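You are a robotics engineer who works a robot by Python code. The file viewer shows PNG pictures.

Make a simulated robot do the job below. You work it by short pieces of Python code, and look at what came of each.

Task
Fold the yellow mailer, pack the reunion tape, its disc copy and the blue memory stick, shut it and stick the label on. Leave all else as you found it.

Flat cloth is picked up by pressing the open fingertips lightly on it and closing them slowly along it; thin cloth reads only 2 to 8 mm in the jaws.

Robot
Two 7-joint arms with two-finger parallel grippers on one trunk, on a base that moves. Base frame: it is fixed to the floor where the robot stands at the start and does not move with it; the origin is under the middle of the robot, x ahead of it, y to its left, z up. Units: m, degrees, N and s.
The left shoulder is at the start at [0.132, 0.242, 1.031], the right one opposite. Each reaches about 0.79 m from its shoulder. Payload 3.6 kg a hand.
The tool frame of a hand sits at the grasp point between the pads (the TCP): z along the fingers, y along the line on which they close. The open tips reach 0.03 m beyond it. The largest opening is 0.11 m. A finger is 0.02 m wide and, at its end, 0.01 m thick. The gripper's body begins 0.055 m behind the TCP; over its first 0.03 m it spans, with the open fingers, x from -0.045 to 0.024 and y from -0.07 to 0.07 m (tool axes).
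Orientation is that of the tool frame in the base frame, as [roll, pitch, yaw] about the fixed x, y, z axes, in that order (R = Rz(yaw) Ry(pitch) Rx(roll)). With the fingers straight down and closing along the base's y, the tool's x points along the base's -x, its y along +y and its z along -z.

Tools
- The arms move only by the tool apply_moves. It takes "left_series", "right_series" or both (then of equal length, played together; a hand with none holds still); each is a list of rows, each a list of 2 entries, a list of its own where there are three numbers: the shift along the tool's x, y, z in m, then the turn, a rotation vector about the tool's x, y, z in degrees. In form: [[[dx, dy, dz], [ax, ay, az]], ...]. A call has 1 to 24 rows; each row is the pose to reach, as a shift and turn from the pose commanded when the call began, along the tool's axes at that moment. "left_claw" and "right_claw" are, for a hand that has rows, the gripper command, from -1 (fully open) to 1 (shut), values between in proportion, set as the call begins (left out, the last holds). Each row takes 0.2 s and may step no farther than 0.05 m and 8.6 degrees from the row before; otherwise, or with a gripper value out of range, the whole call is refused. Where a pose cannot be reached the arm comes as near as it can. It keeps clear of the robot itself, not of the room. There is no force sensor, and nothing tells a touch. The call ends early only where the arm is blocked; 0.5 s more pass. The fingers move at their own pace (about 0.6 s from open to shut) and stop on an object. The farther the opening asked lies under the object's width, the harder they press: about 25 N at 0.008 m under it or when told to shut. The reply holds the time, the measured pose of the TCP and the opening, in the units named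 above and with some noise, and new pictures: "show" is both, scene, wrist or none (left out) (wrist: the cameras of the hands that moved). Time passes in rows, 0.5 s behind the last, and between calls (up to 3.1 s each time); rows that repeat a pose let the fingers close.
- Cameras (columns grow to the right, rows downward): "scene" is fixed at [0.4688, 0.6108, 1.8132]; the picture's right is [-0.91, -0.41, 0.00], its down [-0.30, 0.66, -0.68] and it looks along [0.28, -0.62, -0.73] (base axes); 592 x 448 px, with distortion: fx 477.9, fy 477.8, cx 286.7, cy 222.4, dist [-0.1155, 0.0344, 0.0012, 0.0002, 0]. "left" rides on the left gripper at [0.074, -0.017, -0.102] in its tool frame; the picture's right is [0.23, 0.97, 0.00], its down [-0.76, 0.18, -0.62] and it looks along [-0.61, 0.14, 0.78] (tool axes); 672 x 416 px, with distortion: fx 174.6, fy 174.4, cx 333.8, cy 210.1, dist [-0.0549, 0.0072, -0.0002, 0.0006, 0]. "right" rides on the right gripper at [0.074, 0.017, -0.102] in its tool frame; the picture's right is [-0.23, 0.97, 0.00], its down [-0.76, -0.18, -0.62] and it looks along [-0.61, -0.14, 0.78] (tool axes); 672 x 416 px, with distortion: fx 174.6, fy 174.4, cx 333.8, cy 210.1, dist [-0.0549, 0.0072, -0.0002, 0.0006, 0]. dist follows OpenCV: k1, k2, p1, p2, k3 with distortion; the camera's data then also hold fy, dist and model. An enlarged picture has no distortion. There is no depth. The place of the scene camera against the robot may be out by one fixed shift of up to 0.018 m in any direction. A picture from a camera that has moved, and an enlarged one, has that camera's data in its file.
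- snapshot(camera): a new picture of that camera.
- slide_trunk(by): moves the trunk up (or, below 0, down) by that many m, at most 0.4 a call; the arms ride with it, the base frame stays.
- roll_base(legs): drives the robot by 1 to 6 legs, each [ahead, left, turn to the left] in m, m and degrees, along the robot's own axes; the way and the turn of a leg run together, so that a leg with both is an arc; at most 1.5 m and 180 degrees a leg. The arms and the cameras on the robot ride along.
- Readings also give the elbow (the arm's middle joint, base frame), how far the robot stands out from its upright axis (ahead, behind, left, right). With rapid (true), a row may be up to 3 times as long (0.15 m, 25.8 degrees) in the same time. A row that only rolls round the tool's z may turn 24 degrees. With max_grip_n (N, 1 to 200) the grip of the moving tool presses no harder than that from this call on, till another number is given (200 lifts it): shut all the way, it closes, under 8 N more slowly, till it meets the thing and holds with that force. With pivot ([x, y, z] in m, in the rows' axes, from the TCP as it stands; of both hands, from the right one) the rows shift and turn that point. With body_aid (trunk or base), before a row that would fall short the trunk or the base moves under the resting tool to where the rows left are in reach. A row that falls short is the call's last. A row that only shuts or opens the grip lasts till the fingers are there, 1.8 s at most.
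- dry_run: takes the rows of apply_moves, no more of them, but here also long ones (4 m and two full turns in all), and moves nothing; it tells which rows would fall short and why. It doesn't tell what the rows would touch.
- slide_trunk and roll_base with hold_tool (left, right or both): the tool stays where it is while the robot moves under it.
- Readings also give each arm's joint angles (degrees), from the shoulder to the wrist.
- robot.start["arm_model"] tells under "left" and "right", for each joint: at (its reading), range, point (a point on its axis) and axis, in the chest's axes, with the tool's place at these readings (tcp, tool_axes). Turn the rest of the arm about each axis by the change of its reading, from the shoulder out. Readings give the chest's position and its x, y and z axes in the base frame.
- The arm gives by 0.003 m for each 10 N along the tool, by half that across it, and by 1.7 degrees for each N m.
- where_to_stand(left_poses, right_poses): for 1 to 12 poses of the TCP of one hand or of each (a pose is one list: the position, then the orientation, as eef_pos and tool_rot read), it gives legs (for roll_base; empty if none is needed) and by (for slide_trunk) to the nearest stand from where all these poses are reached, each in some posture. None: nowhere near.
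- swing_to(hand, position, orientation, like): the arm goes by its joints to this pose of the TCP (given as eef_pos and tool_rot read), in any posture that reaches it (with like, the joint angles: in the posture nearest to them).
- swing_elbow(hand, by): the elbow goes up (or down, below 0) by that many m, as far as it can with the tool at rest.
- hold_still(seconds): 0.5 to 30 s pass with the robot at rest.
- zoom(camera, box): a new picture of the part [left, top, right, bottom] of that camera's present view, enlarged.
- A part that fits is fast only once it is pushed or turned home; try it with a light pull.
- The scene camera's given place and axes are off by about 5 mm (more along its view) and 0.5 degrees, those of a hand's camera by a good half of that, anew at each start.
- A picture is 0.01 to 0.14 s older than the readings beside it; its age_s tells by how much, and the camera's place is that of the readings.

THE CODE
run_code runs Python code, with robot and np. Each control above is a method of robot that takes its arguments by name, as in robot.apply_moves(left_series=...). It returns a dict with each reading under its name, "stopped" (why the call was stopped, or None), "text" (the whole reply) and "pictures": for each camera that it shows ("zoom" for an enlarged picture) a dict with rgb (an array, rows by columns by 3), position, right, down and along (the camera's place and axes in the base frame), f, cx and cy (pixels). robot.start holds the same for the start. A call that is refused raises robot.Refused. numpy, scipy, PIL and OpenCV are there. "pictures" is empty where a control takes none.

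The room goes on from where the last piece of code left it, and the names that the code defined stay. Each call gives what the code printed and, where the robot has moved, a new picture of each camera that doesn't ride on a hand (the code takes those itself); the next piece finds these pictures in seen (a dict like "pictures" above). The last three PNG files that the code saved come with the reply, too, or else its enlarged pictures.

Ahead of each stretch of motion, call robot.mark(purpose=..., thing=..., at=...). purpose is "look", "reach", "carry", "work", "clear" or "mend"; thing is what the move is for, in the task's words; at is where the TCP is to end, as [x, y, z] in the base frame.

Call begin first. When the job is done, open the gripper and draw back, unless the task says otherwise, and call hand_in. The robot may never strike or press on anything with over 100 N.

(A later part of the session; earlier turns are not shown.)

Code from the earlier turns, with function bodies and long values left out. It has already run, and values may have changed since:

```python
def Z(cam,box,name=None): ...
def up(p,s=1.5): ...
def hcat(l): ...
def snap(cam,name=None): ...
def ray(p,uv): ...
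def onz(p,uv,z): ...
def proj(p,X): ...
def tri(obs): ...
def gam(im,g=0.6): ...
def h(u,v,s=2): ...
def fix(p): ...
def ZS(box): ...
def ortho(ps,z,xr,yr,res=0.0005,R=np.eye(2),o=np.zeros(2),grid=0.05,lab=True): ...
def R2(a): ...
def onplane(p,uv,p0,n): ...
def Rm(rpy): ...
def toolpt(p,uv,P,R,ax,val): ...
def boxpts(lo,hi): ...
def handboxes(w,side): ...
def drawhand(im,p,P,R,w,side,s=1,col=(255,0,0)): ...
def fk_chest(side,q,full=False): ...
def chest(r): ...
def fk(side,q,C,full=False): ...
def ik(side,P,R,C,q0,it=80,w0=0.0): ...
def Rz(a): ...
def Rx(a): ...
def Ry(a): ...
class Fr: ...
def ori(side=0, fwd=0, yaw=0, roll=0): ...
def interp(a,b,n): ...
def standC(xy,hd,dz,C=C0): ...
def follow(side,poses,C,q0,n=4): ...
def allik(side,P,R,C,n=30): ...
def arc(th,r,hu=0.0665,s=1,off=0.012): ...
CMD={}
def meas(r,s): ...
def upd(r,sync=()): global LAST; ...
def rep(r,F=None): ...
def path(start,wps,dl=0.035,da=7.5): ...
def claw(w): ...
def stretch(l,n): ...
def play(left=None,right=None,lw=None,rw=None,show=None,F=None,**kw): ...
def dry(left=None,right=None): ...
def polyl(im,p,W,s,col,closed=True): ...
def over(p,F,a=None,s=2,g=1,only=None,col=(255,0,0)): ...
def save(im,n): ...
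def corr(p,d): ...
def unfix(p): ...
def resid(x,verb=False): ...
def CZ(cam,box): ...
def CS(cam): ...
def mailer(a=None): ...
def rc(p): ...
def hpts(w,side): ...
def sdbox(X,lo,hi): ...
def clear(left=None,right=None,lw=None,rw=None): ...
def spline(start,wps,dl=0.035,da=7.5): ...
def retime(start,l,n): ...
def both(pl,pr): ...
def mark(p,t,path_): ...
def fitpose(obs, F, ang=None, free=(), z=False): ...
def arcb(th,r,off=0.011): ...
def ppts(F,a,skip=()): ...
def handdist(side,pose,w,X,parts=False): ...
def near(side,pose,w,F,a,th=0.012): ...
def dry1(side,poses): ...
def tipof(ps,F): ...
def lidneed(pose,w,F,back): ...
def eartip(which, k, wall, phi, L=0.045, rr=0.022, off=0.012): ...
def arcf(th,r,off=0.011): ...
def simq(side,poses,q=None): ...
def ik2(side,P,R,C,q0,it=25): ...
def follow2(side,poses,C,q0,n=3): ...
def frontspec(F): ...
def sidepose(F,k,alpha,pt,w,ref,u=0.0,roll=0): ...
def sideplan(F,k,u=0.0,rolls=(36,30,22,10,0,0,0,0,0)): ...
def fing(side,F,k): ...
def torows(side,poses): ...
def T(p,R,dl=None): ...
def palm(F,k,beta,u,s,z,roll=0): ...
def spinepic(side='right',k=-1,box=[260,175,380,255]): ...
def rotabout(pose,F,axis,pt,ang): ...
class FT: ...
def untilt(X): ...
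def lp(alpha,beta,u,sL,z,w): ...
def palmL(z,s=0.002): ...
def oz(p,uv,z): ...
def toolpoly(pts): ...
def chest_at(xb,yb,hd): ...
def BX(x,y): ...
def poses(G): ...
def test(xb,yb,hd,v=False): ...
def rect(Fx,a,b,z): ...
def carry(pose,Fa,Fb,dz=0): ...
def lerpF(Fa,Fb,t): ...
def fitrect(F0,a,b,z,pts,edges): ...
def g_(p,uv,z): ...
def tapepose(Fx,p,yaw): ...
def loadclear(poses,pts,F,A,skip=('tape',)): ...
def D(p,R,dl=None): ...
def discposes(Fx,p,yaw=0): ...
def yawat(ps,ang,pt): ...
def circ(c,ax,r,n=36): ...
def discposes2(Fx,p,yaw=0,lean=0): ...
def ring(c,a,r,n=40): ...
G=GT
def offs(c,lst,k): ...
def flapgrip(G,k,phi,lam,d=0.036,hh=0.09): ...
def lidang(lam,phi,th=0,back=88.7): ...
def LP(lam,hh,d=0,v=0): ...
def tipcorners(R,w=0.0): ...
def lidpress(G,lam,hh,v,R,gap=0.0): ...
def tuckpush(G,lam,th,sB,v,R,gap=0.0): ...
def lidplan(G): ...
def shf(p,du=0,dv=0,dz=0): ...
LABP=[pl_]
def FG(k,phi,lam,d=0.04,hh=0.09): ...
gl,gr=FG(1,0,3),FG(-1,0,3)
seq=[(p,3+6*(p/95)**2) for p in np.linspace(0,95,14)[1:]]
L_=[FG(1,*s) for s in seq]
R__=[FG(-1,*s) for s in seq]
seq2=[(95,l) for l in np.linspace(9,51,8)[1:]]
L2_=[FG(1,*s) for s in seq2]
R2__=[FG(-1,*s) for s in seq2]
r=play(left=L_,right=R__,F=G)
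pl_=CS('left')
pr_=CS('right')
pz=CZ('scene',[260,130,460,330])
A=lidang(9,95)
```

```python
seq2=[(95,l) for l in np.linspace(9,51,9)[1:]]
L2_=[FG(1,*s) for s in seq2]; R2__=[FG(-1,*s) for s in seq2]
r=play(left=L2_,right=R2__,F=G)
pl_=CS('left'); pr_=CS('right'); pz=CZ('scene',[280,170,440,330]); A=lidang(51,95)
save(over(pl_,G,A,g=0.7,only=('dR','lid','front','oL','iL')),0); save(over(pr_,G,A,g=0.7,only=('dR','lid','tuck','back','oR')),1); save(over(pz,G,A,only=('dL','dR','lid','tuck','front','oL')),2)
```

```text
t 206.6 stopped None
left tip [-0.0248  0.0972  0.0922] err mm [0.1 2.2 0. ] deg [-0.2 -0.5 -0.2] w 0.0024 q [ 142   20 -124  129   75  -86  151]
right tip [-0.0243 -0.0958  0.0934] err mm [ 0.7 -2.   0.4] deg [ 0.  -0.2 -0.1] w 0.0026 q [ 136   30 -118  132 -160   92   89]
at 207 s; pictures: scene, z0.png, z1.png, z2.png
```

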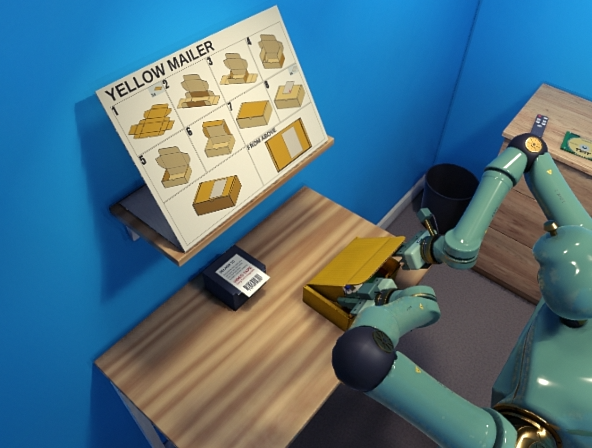

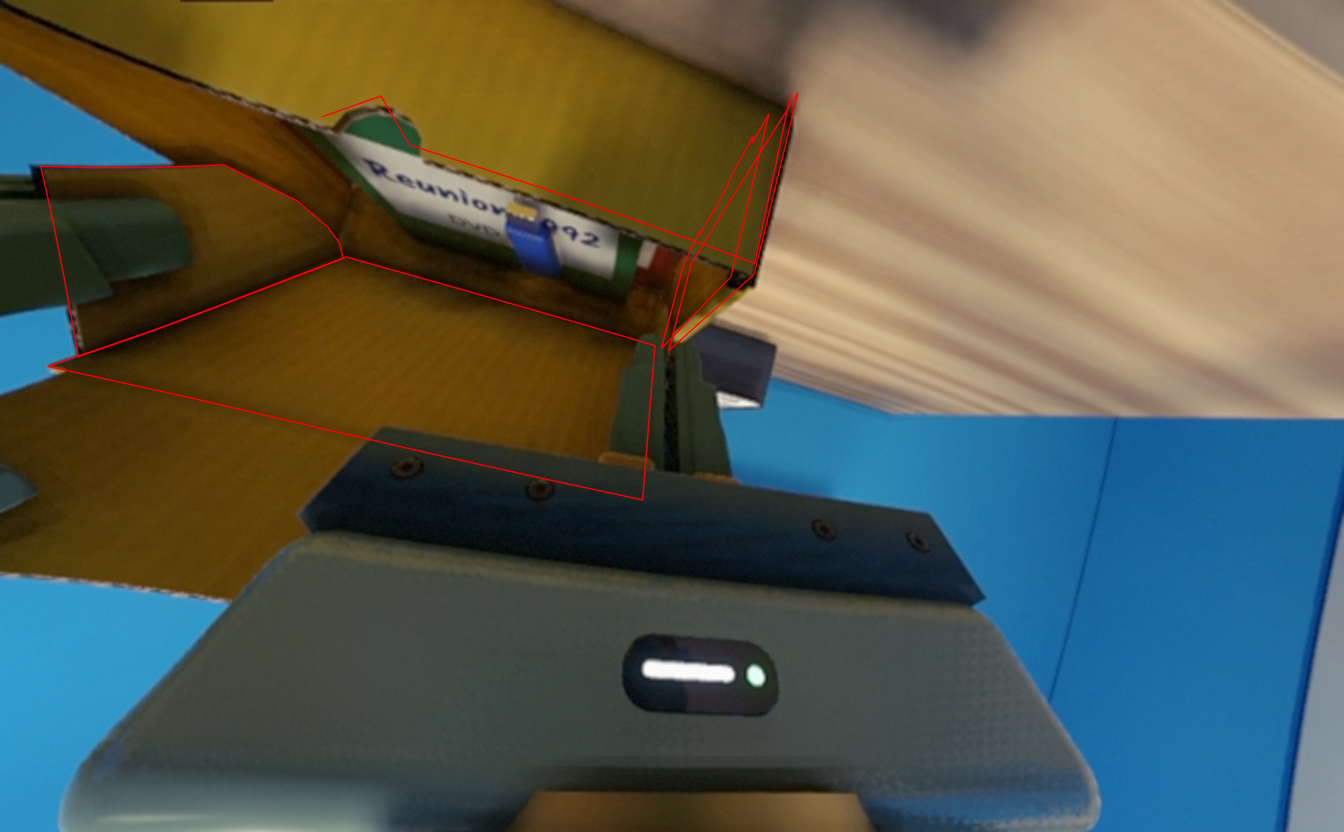

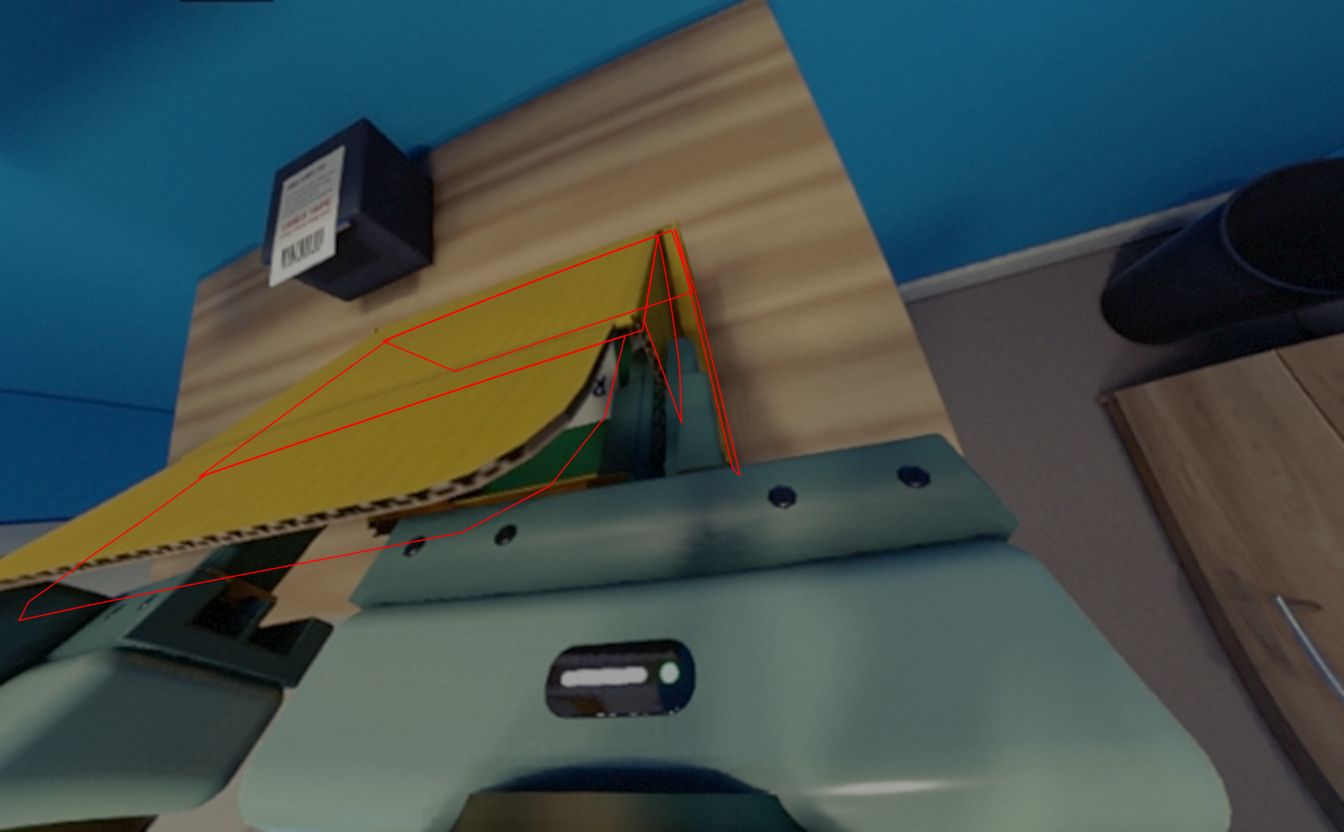

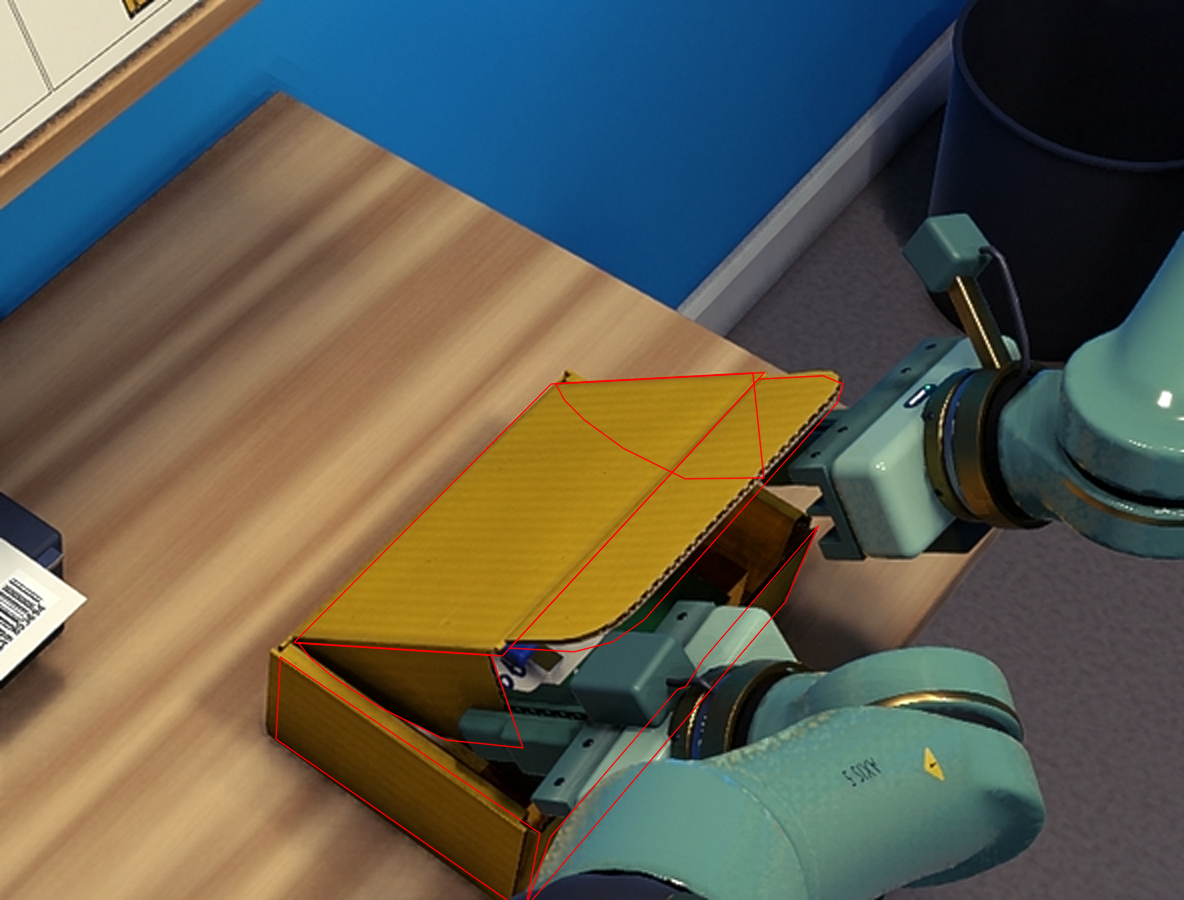

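```python
obs=[(pl_,h(753,282),('front',5)),(pl_,h(793,108),('front',6)),(pl_,h(423,158),('front',4)),(pl_,h(335,130),('front',2)),(pl_,h(50,367),('lid',1)),(pl_,h(343,257),('lid',0)),
 (pz,h(530,828),('front',5)),(pz,h(500,652),('lid',2)),(pz,h(294,637),('lid',3)),(pz,h(813,528),('front',1)),
 (pr_,h(657,231),('lid',0)),(pr_,h(638,322),('lid',1))]
G2,A2=fitpose(obs,G,A,free=('back','lid','front'))
A2['tuck']=-5
save(over(pl_,G2,A2,g=0.7,only=('dR','lid','front','oL','iL','tuck')),0); save(over(pr_,G2,A2,g=0.7,only=('dR','lid','tuck','back','oR')),1); save(over(pz,G2,A2,only=('dL','dR','lid','tuck','front','oL')),2)
print(mailer(A2)['lid'].round(4))
```

```text
shift [0.0021 0.0003 0.    ] yaw -16.03 {'back': np.float64(89.6), 'lid': np.float64(51.0), 'front': np.float64(87.4)} res [-1.  -2.8 -1.6 -1.1  0.2  0.3  1.2  0.5  0.1  0.5  0.5 -0.7  2.2  1.  -2.5 -0.4 -1.9  0.1 -0.9 -1.6  1.3  2.4  0.   2.1]
[[ 0.0681 -0.0996  0.0654]
 [-0.0345 -0.0996  0.1496]
 [-0.0345  0.0996  0.1496]
 [ 0.0681  0.0996  0.0654]]
at 207 s; pictures: z0.png, z1.png, z2.png
```

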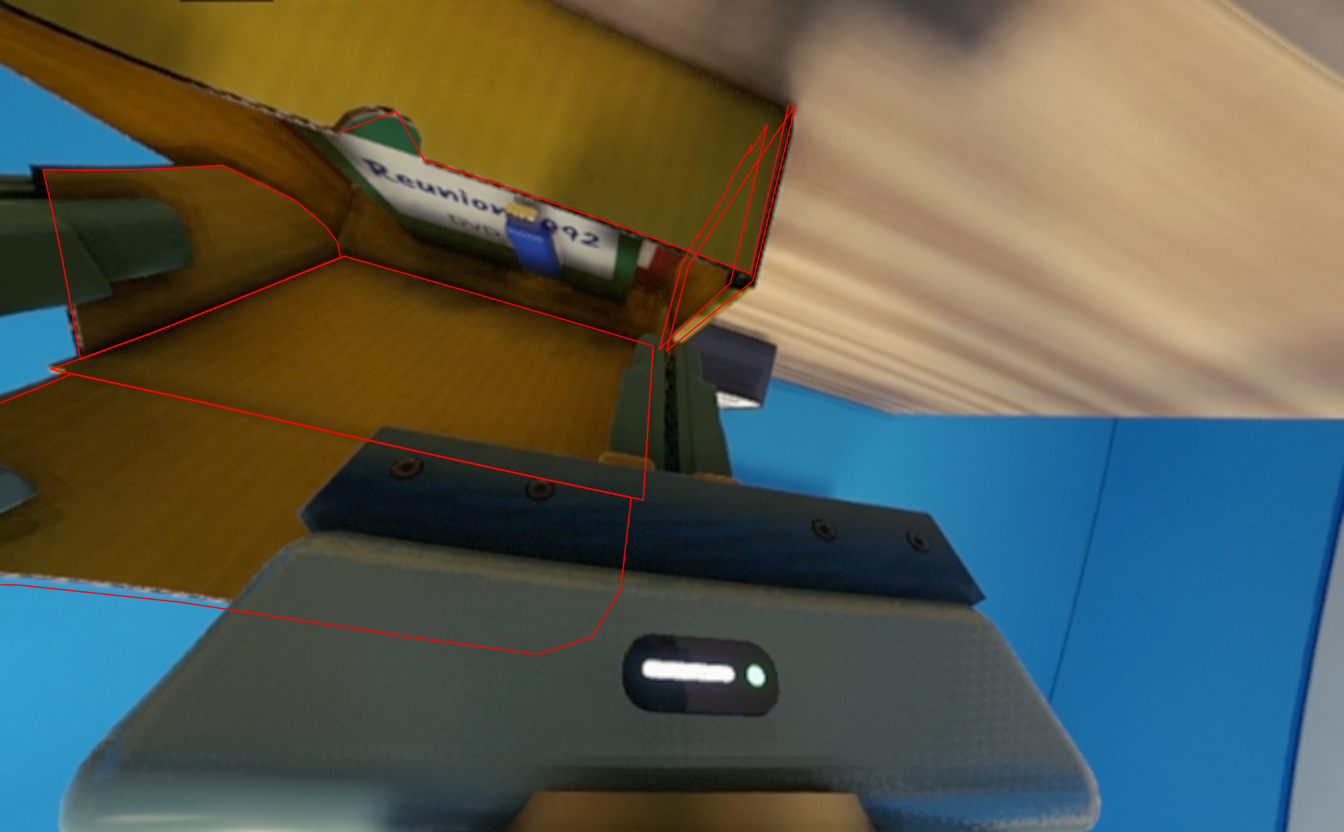

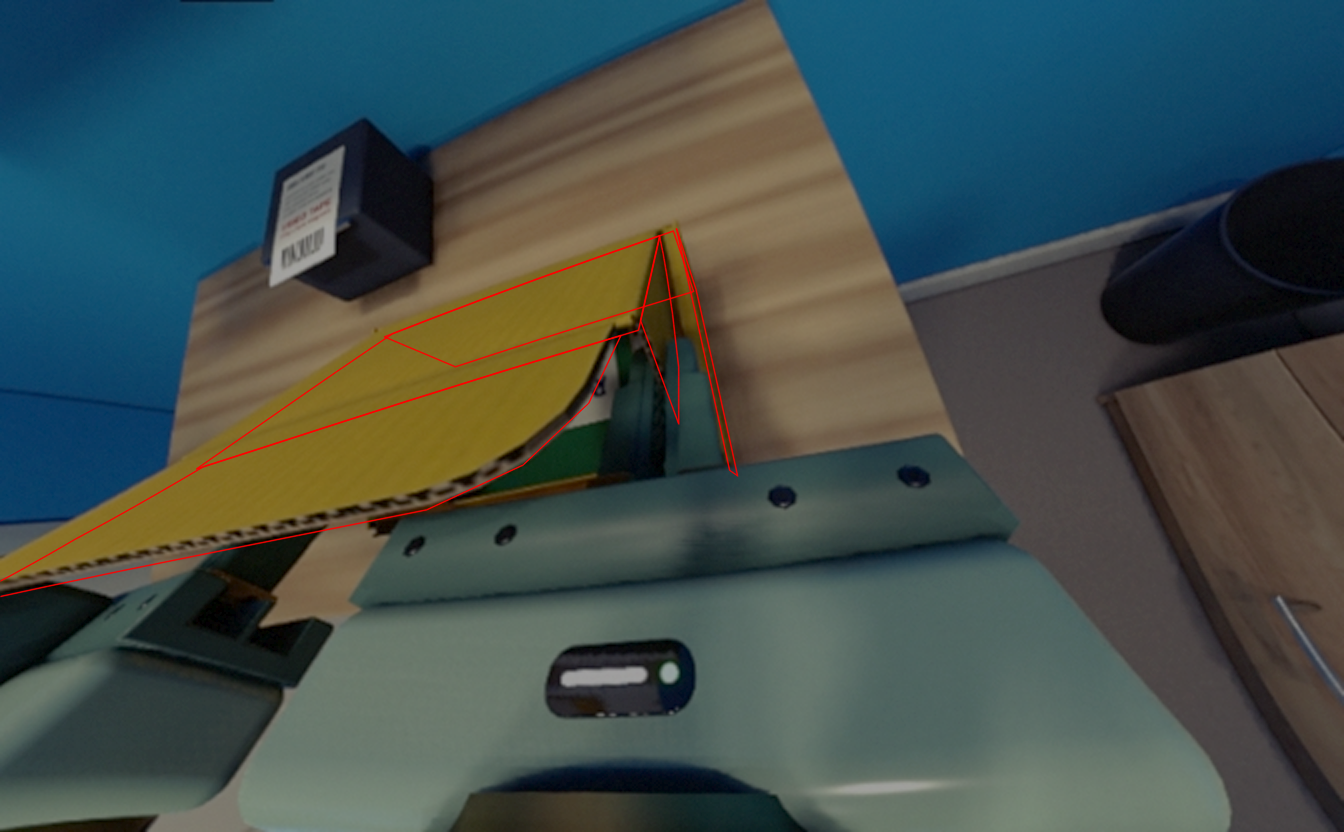

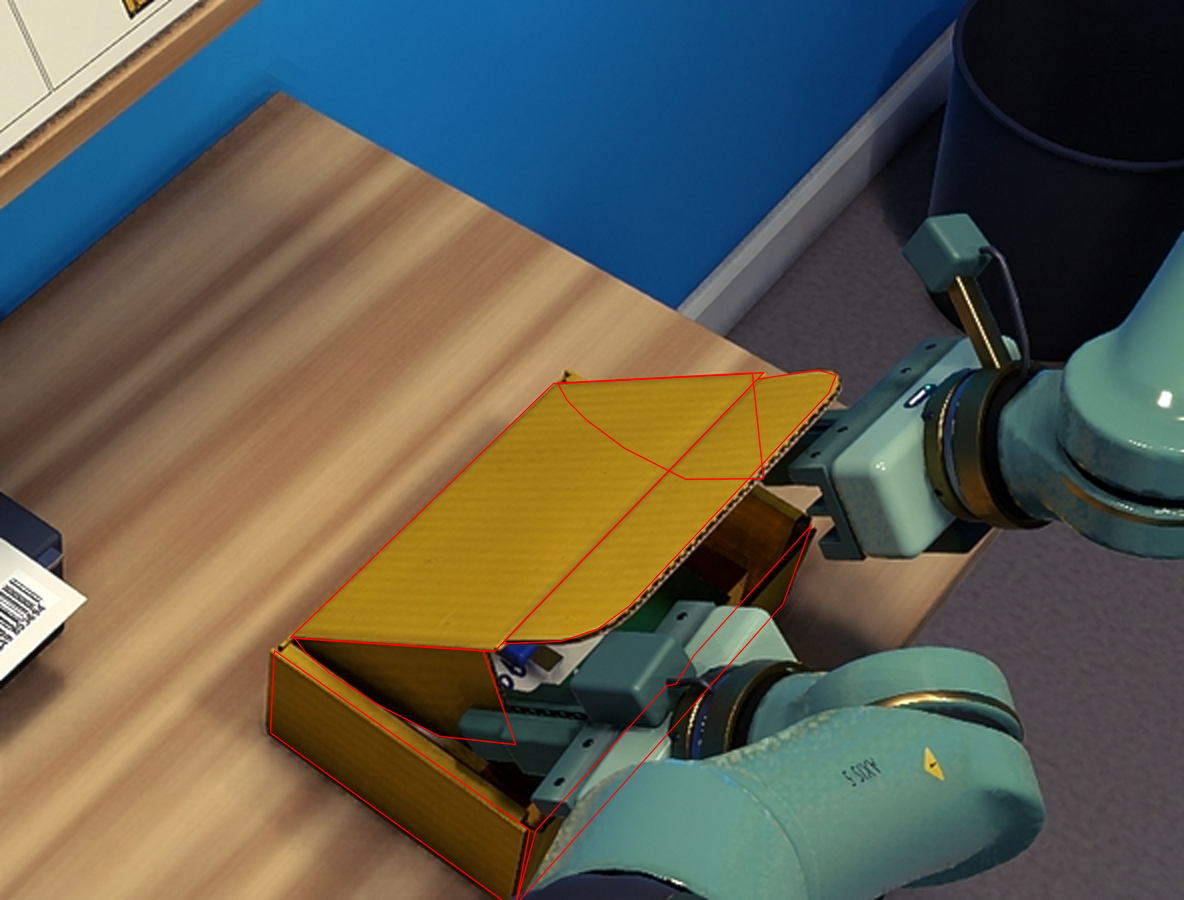

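```python
Gold=G; G=G2; F=G; HNG=np.array([0.0681,0,0.0654]); LAM=50.7
def lidang(lam,phi,th=0,back=89.6):
    a=dict(A2); a.update(back=back,lid=lam+90-back,dR=phi,dL=phi,tuck=th); return a
def lidpress(G,lam,hh,v,R,gap=0.0,w=0.018):
    n=Ry(-lam)@np.array([1,0,0.]); c=tipcorners(R,w); k=c[np.argmin(c@n)]
    return G.tip(LP(lam,hh,-0.0018-gap,v)-k*[1,0,1],R)
RRl=ori(10,0,0,180); RLt=ori(-10,16,0,0)
c0=CMD['right']; ax=c0[1][:,2]
a1=(c0[0]-0.004*G.R[:,1],c0[1]); a2=(c0[0]-0.036*ax-0.006*G.R[:,1],c0[1],0.02)
prs=lidpress(G,LAM,0.072,-0.062,RRl,0.001)
pr=[a1]+spline(a1,[a2,T(LP(LAM,0.14,0.028,-0.132),ori(3,46,0,180),0.025),T(LP(LAM,0.125,-0.022,-0.128),ori(6,32,0,180)),T(LP(LAM,0.092,-0.034,-0.085),ori(9,10,0,180)),(prs[0],prs[1],0.014)],dl=0.03)
A=lidang(LAM,89,-5)
for a in pr: print(tipof(a,G).round(3),near('right',a,0.018,G,A,0.012))
clear(None,pr,0.003,0.018); dry(None,pr)
c0=CMD['left']; ax=c0[1][:,2]
b1=(c0[0]+0.003*G.R[:,1],c0[1]); b2=(c0[0]-0.036*ax+0.005*G.R[:,1],c0[1],0.02)
tk0=tuckpush(G,LAM,-5,0.04,0.055,RLt,0.006)
pl=[b1]+spline(b1,[b2,T(LP(LAM,0.148,0.03,0.128),ori(-3,46,0,0),0.025),T(LP(LAM,0.168,-0.012,0.122),ori(-6,33,0,0)),T(LP(LAM,0.178,-0.032,0.085),ori(-9,21,0,0)),(tk0[0],tk0[1],0.02)],dl=0.03)
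for a in pl: print(tipof(a,G).round(3),near('left',a,0.012,G,A,0.012))
sw=[tuckpush(G,LAM,t,0.04,0.055,RLt) for t in np.linspace(5,110,11)]
clear(pl+sw,[prs],0.012,0.018); dry(pl+sw)
for a,t in zip(sw,np.linspace(5,110,11)): print(round(t),tipof(a,G).round(3),near('left',a,0.012,G,lidang(LAM,89,t),0.015))
```

```text
[-0.026 -0.099  0.093] ['f-dR 7']
[-0.043 -0.099  0.105] ['f-dR 7']
[-0.054 -0.102  0.116] []
[-0.058 -0.123  0.127] []
[-0.053 -0.134  0.14 ] []
[-0.029 -0.132  0.157] []
[-0.009 -0.125  0.161] []
[ 0.004 -0.112  0.158] []
[ 0.014 -0.095  0.154] []
[ 0.019 -0.083  0.149] []
[ 0.022 -0.075  0.141] []
[ 0.024 -0.067  0.13 ] []
[ 0.023 -0.062  0.116] ['f-lid 2']
n 13 {'Rshelf': (0.0498, 10)}
every row is in reach
[-0.028  0.097  0.092] ['body-tuck 12', 'f-dL 2']
[-0.047  0.095  0.103] ['f-dL 1']
[-0.056  0.099  0.115] []
[-0.063  0.12   0.127] []
[-0.064  0.128  0.143] []
[-0.056  0.125  0.169] []
[-0.054  0.116  0.189] ['f-tuck 11']
[-0.05   0.092  0.202] []
[-0.05   0.073  0.202] []
[-0.056  0.055  0.193] ['f-tuck 7']
n 21 {}
every row is in reach
5 [-0.068  0.055  0.184] ['f-tuck 1']
16 [-0.075  0.055  0.177] ['f-tuck 1']
26 [-0.08   0.055  0.168] ['f-tuck 1']
36 [-0.083  0.055  0.158] ['f-tuck 1']
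47 [-0.084  0.055  0.147] ['f-tuck 1']
58 [-0.082  0.055  0.138] ['f-tuck 1']
68 [-0.08   0.055  0.131] ['f-tuck 1']
78 [-0.076  0.055  0.124] ['f-tuck 1']
89 [-0.071  0.055  0.119] ['f-tuck 1']
100 [-0.065  0.055  0.114] ['f-tuck 1']
110 [-0.059  0.055  0.111] ['f-tuck 1']
at 207 s; pictures: scene
```

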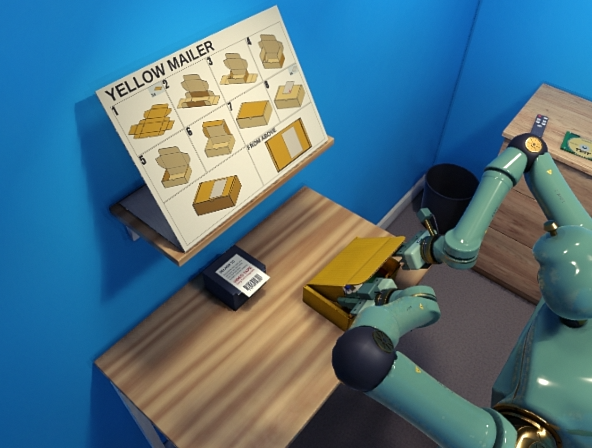

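```python
prs=lidpress(G,LAM,0.072,-0.062,RRl,0.002); pr[-1]=prs
mark('reach','mailer lid',pr)
r=play(right=[pr[0]]+pr,rw=0.018,F=G,max_grip_n=200)
pl_=CS('left'); pr_=CS('right'); pz=CZ('scene',[280,170,440,330]); A=lidang(LAM,89,-5)
save(over(pl_,G,A,g=0.7,only=('dR','lid','front')),0); save(over(pr_,G,A,g=0.7,only=('lid','tuck','back','oR')),1); save(over(pz,G,A,only=('dL','lid','tuck','front','oL')),2)
```

```text
t 209.9 stopped None
left tip [-0.0299  0.0951  0.092 ] err mm [-1.4  1.3 -0.1] deg [-0.1 -0.3 -0.2] w 0.0026 q [ 143   20 -124  130   76  -86  150]
right tip [ 0.0254 -0.0652  0.115 ] err mm [ 0.7 -3.5 -1.9] deg [-0.1  0.   0.2] w 0.0181 q [ 131   20 -108   74  -90   95   21]
at 210 s; pictures: scene, z0.png, z1.png, z2.png
```

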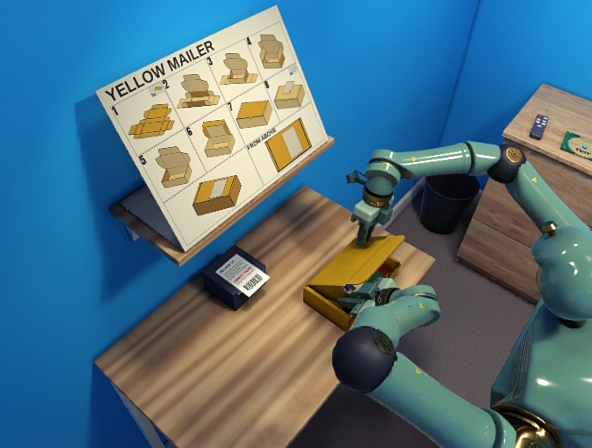

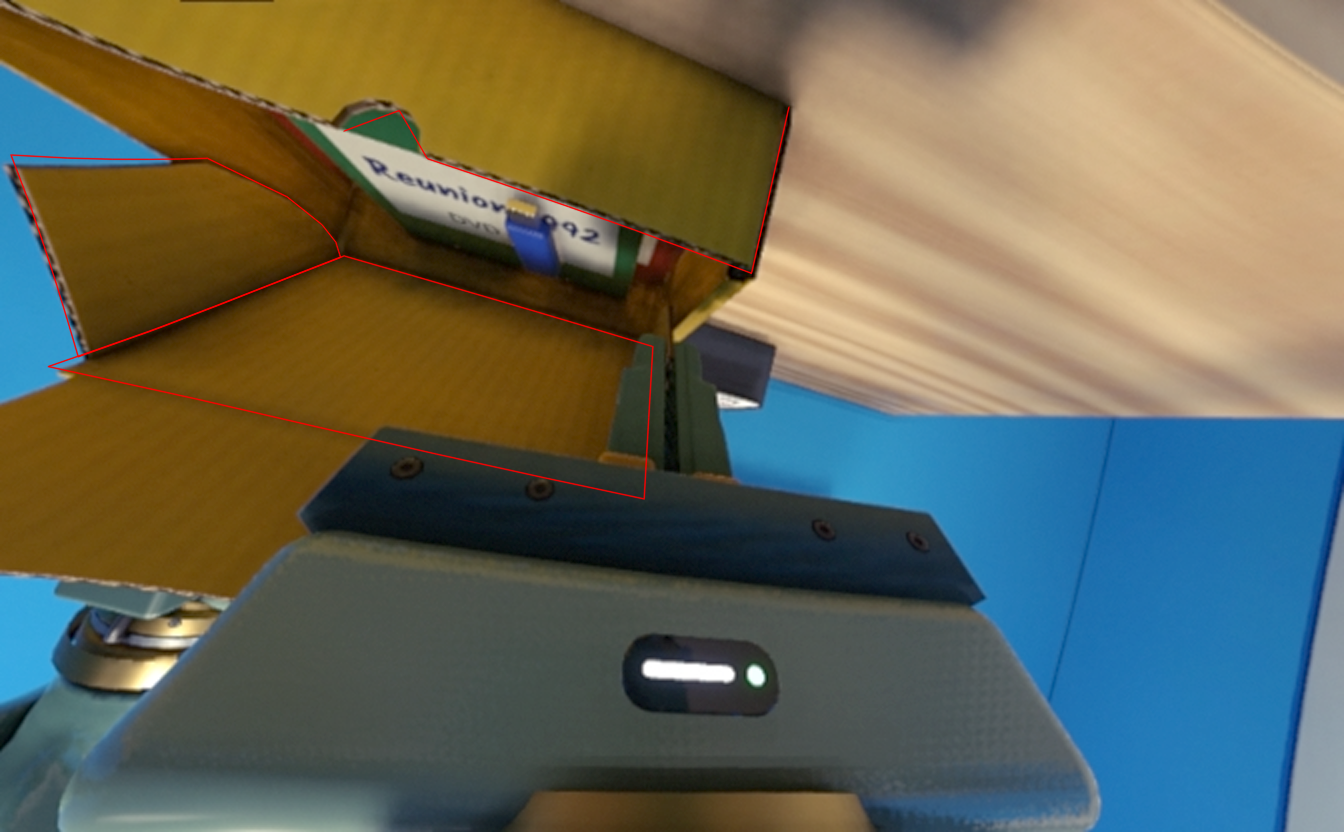

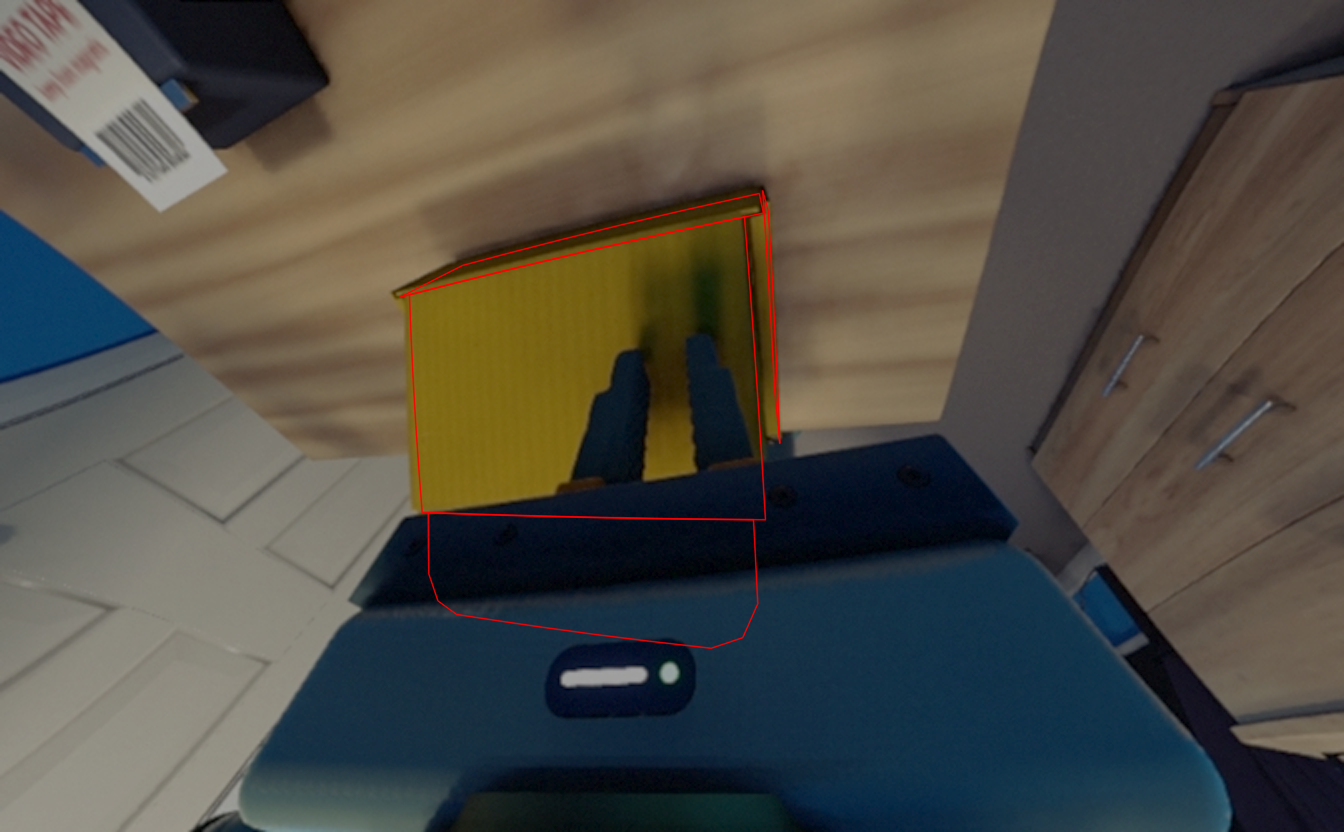

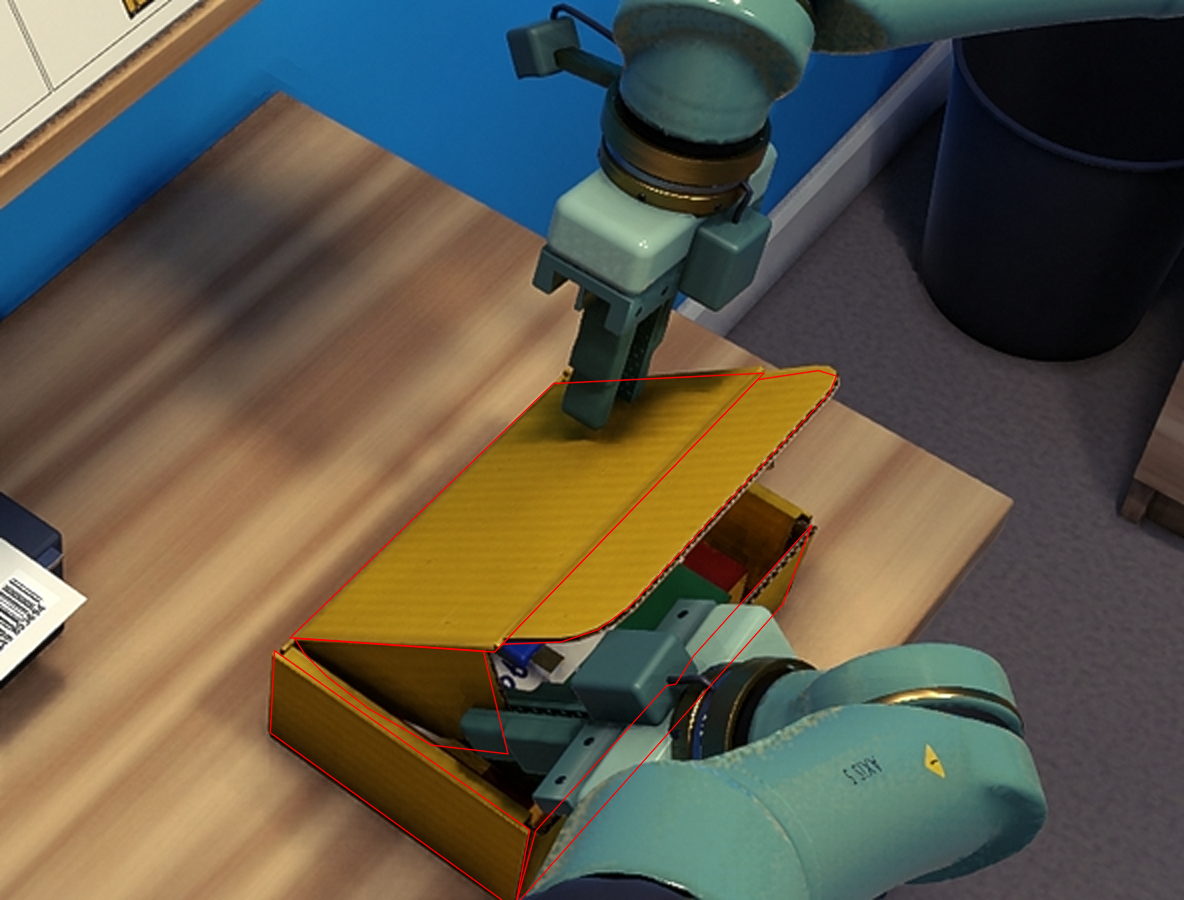

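```python
def tuckpush(G,lam,th,sB,v,R,gap=0.0,w=0.016):
    a=np.radians(lam+th); t=np.array([-np.sin(a),0,np.cos(a)]); n=np.array([np.cos(a),0,np.sin(a)])
    Cc=LP(lam,0.1327,0,v); c=tipcorners(R,w); B=c[np.argmax(c[:,0])].copy()
    B=np.array([0.009,0,0])@R.T; B=B if B[0]>0 else -B; B[1]=0
    p=Cc+sB*t+0.0018*n-B
    g=np.array([[x,y,0] for x in np.linspace(-.009,.009,19) for y in(-(w/2+.008),w/2+.008)])@R.T+p-Cc
    ok=(g@t)<=0.0574; p=p+n*(0.0018-(g[ok]@n).min()+gap)
    return G.tip(p,R)
c0=CMD['left']; ax=c0[1][:,2]
b1=(c0[0]+0.004*G.R[:,1],c0[1]); b2=(c0[0]-0.036*ax+0.006*G.R[:,1],c0[1],0.02)
tk0=tuckpush(G,LAM,-5,0.038,0.052,RLt,0.007)
pl=[b1,b1]+spline(b1,[b2,T(LP(LAM,0.148,0.03,0.131),ori(-3,46,0,0),0.025),T(LP(LAM,0.168,-0.012,0.127),ori(-6,33,0,0)),T(LP(LAM,0.178,-0.034,0.088),ori(-9,21,0,0)),(tk0[0],tk0[1],0.02)],dl=0.03)
for a in pl: print(tipof(a,G).round(3),near('left',a,0.016,G,A,0.012))
mark('reach','lid tuck flap',pl)
r=play(left=pl,lw=0.016,F=G,max_grip_n=200)
pl_=CS('left'); pr_=CS('right'); pz=CZ('scene',[280,170,440,330])
save(over(pl_,G,A,g=0.7,only=('tuck','lid','front')),0); save(over(pr_,G,A,g=0.7,only=('lid','tuck','back','oR')),1); save(over(pz,G,A,only=('dL','lid','tuck','front','oL')),2)
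```

```text
[-0.028  0.098  0.092] ['body-tuck 12', 'f-dL 5']
[-0.028  0.098  0.092] ['body-tuck 12', 'f-dL 5']
[-0.048  0.096  0.104] ['f-dL 5']
[-0.057  0.101  0.116] []
[-0.064  0.124  0.128] []
[-0.064  0.131  0.146] []
[-0.055  0.129  0.173] []
[-0.053  0.116  0.193] []
[-0.048  0.09   0.204] []
[-0.048  0.07   0.202] []
[-0.052  0.052  0.192] ['f-tuck 8']
t 212.4 stopped None
left tip [-0.0532  0.0539  0.1922] err mm [-0.3  2.1  0.2] deg [-0.2 -0.  -0.1] w 0.0165 q [ 148   24 -108  102  136  -82   94]
right tip [ 0.0248 -0.0644  0.1144] err mm [ 0.3 -2.6 -2.5] deg [-0.   0.   0.1] w 0.0177 q [ 130   20 -108   73  -90   95   21]
at 212 s; pictures: scene, z0.png, z1.png, z2.png
```

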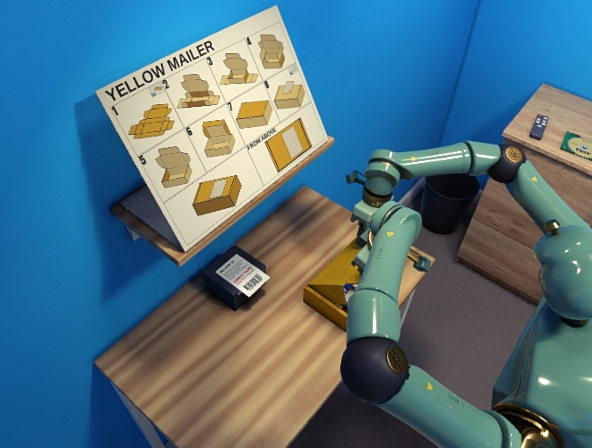

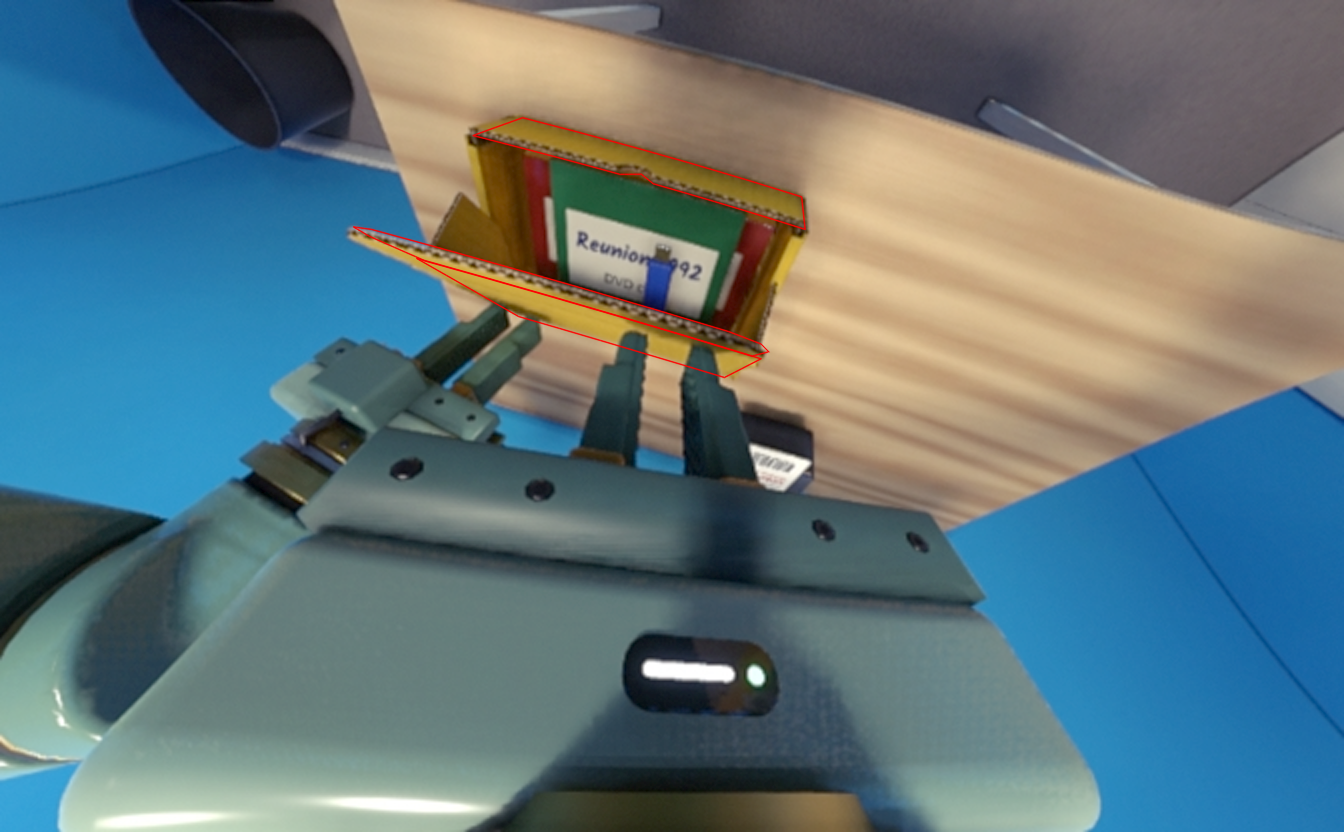

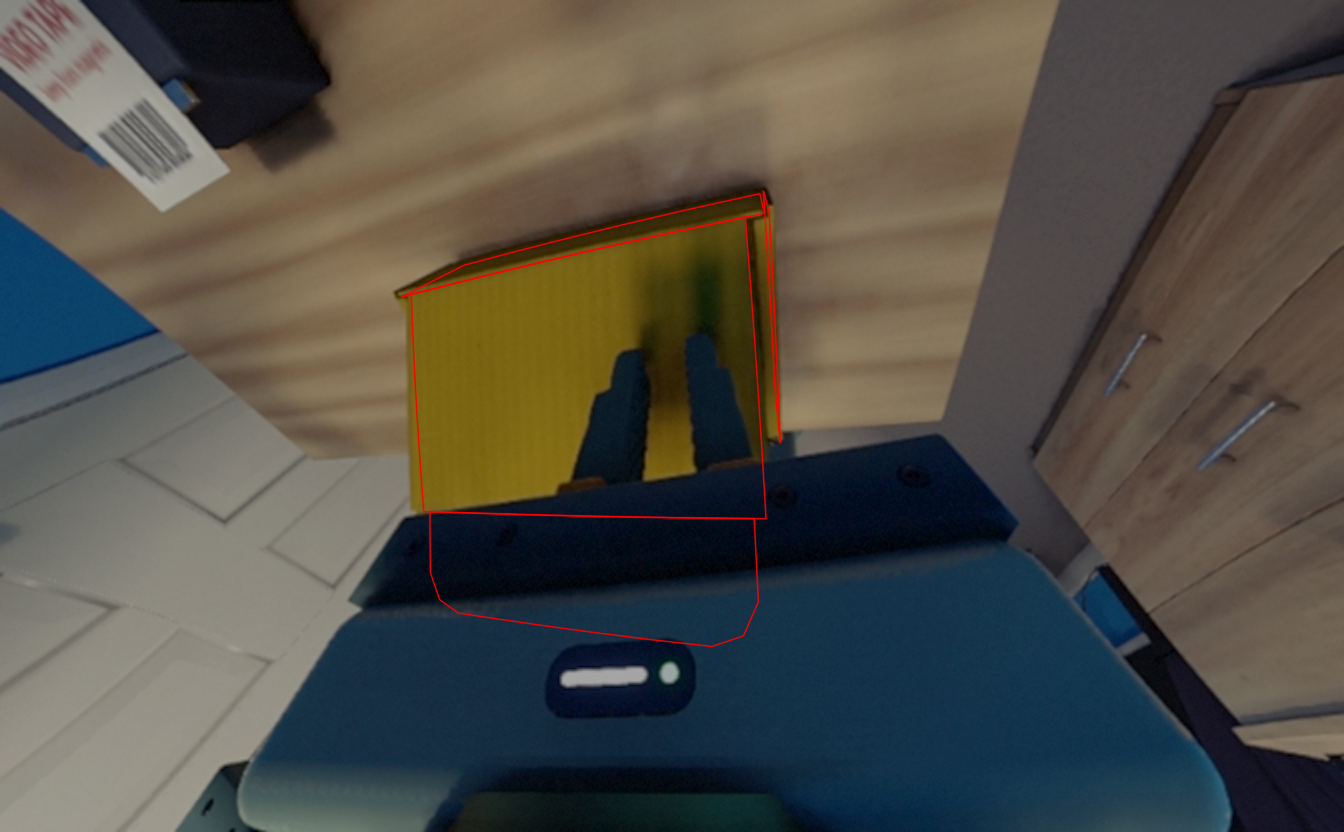

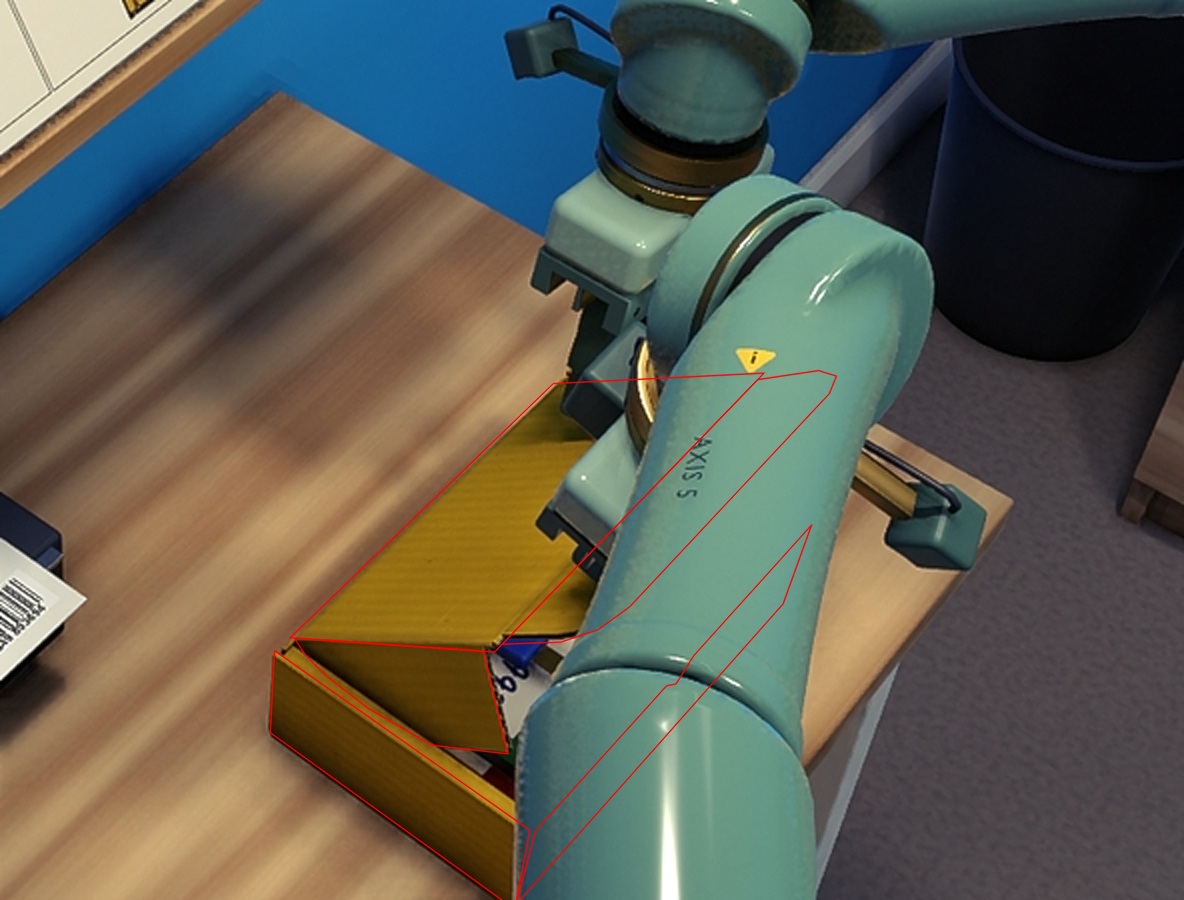

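```python
sw=[tuckpush(G,LAM,t,0.039,0.052,RLt) for t in (-3,8,21,35,49,62,74)]
mark('work','lid tuck flap',[tuckpush(G,69,100,0.028,0.052,RLt)])
r=play(left=sw,F=G); A=lidang(LAM,89,74)
pl_=CS('left'); pr_=CS('right'); pz=CZ('scene',[280,170,440,330])
save(over(pl_,G,A,g=0.7,only=('tuck','lid','front')),0); save(over(pr_,G,A,g=0.7,only=('lid','tuck','back','oR')),1); save(over(pz,G,A,only=('dL','lid','tuck','front','oL')),2)
```

```text
t 214.2 stopped None
left tip [-0.0789  0.0538  0.1282] err mm [-0.6  2.1 -0.3] deg [-0.2 -0.  -0.1] w 0.0165 q [ 144   26 -111  113  124  -73  101]
right tip [ 0.0257 -0.0652  0.1138] err mm [ 0.9 -3.6 -3.1] deg [-0.   0.   0.2] w 0.0178 q [ 130   20 -108   73  -90   95   21]
at 214 s; pictures: scene, z0.png, z1.png, z2.png
```

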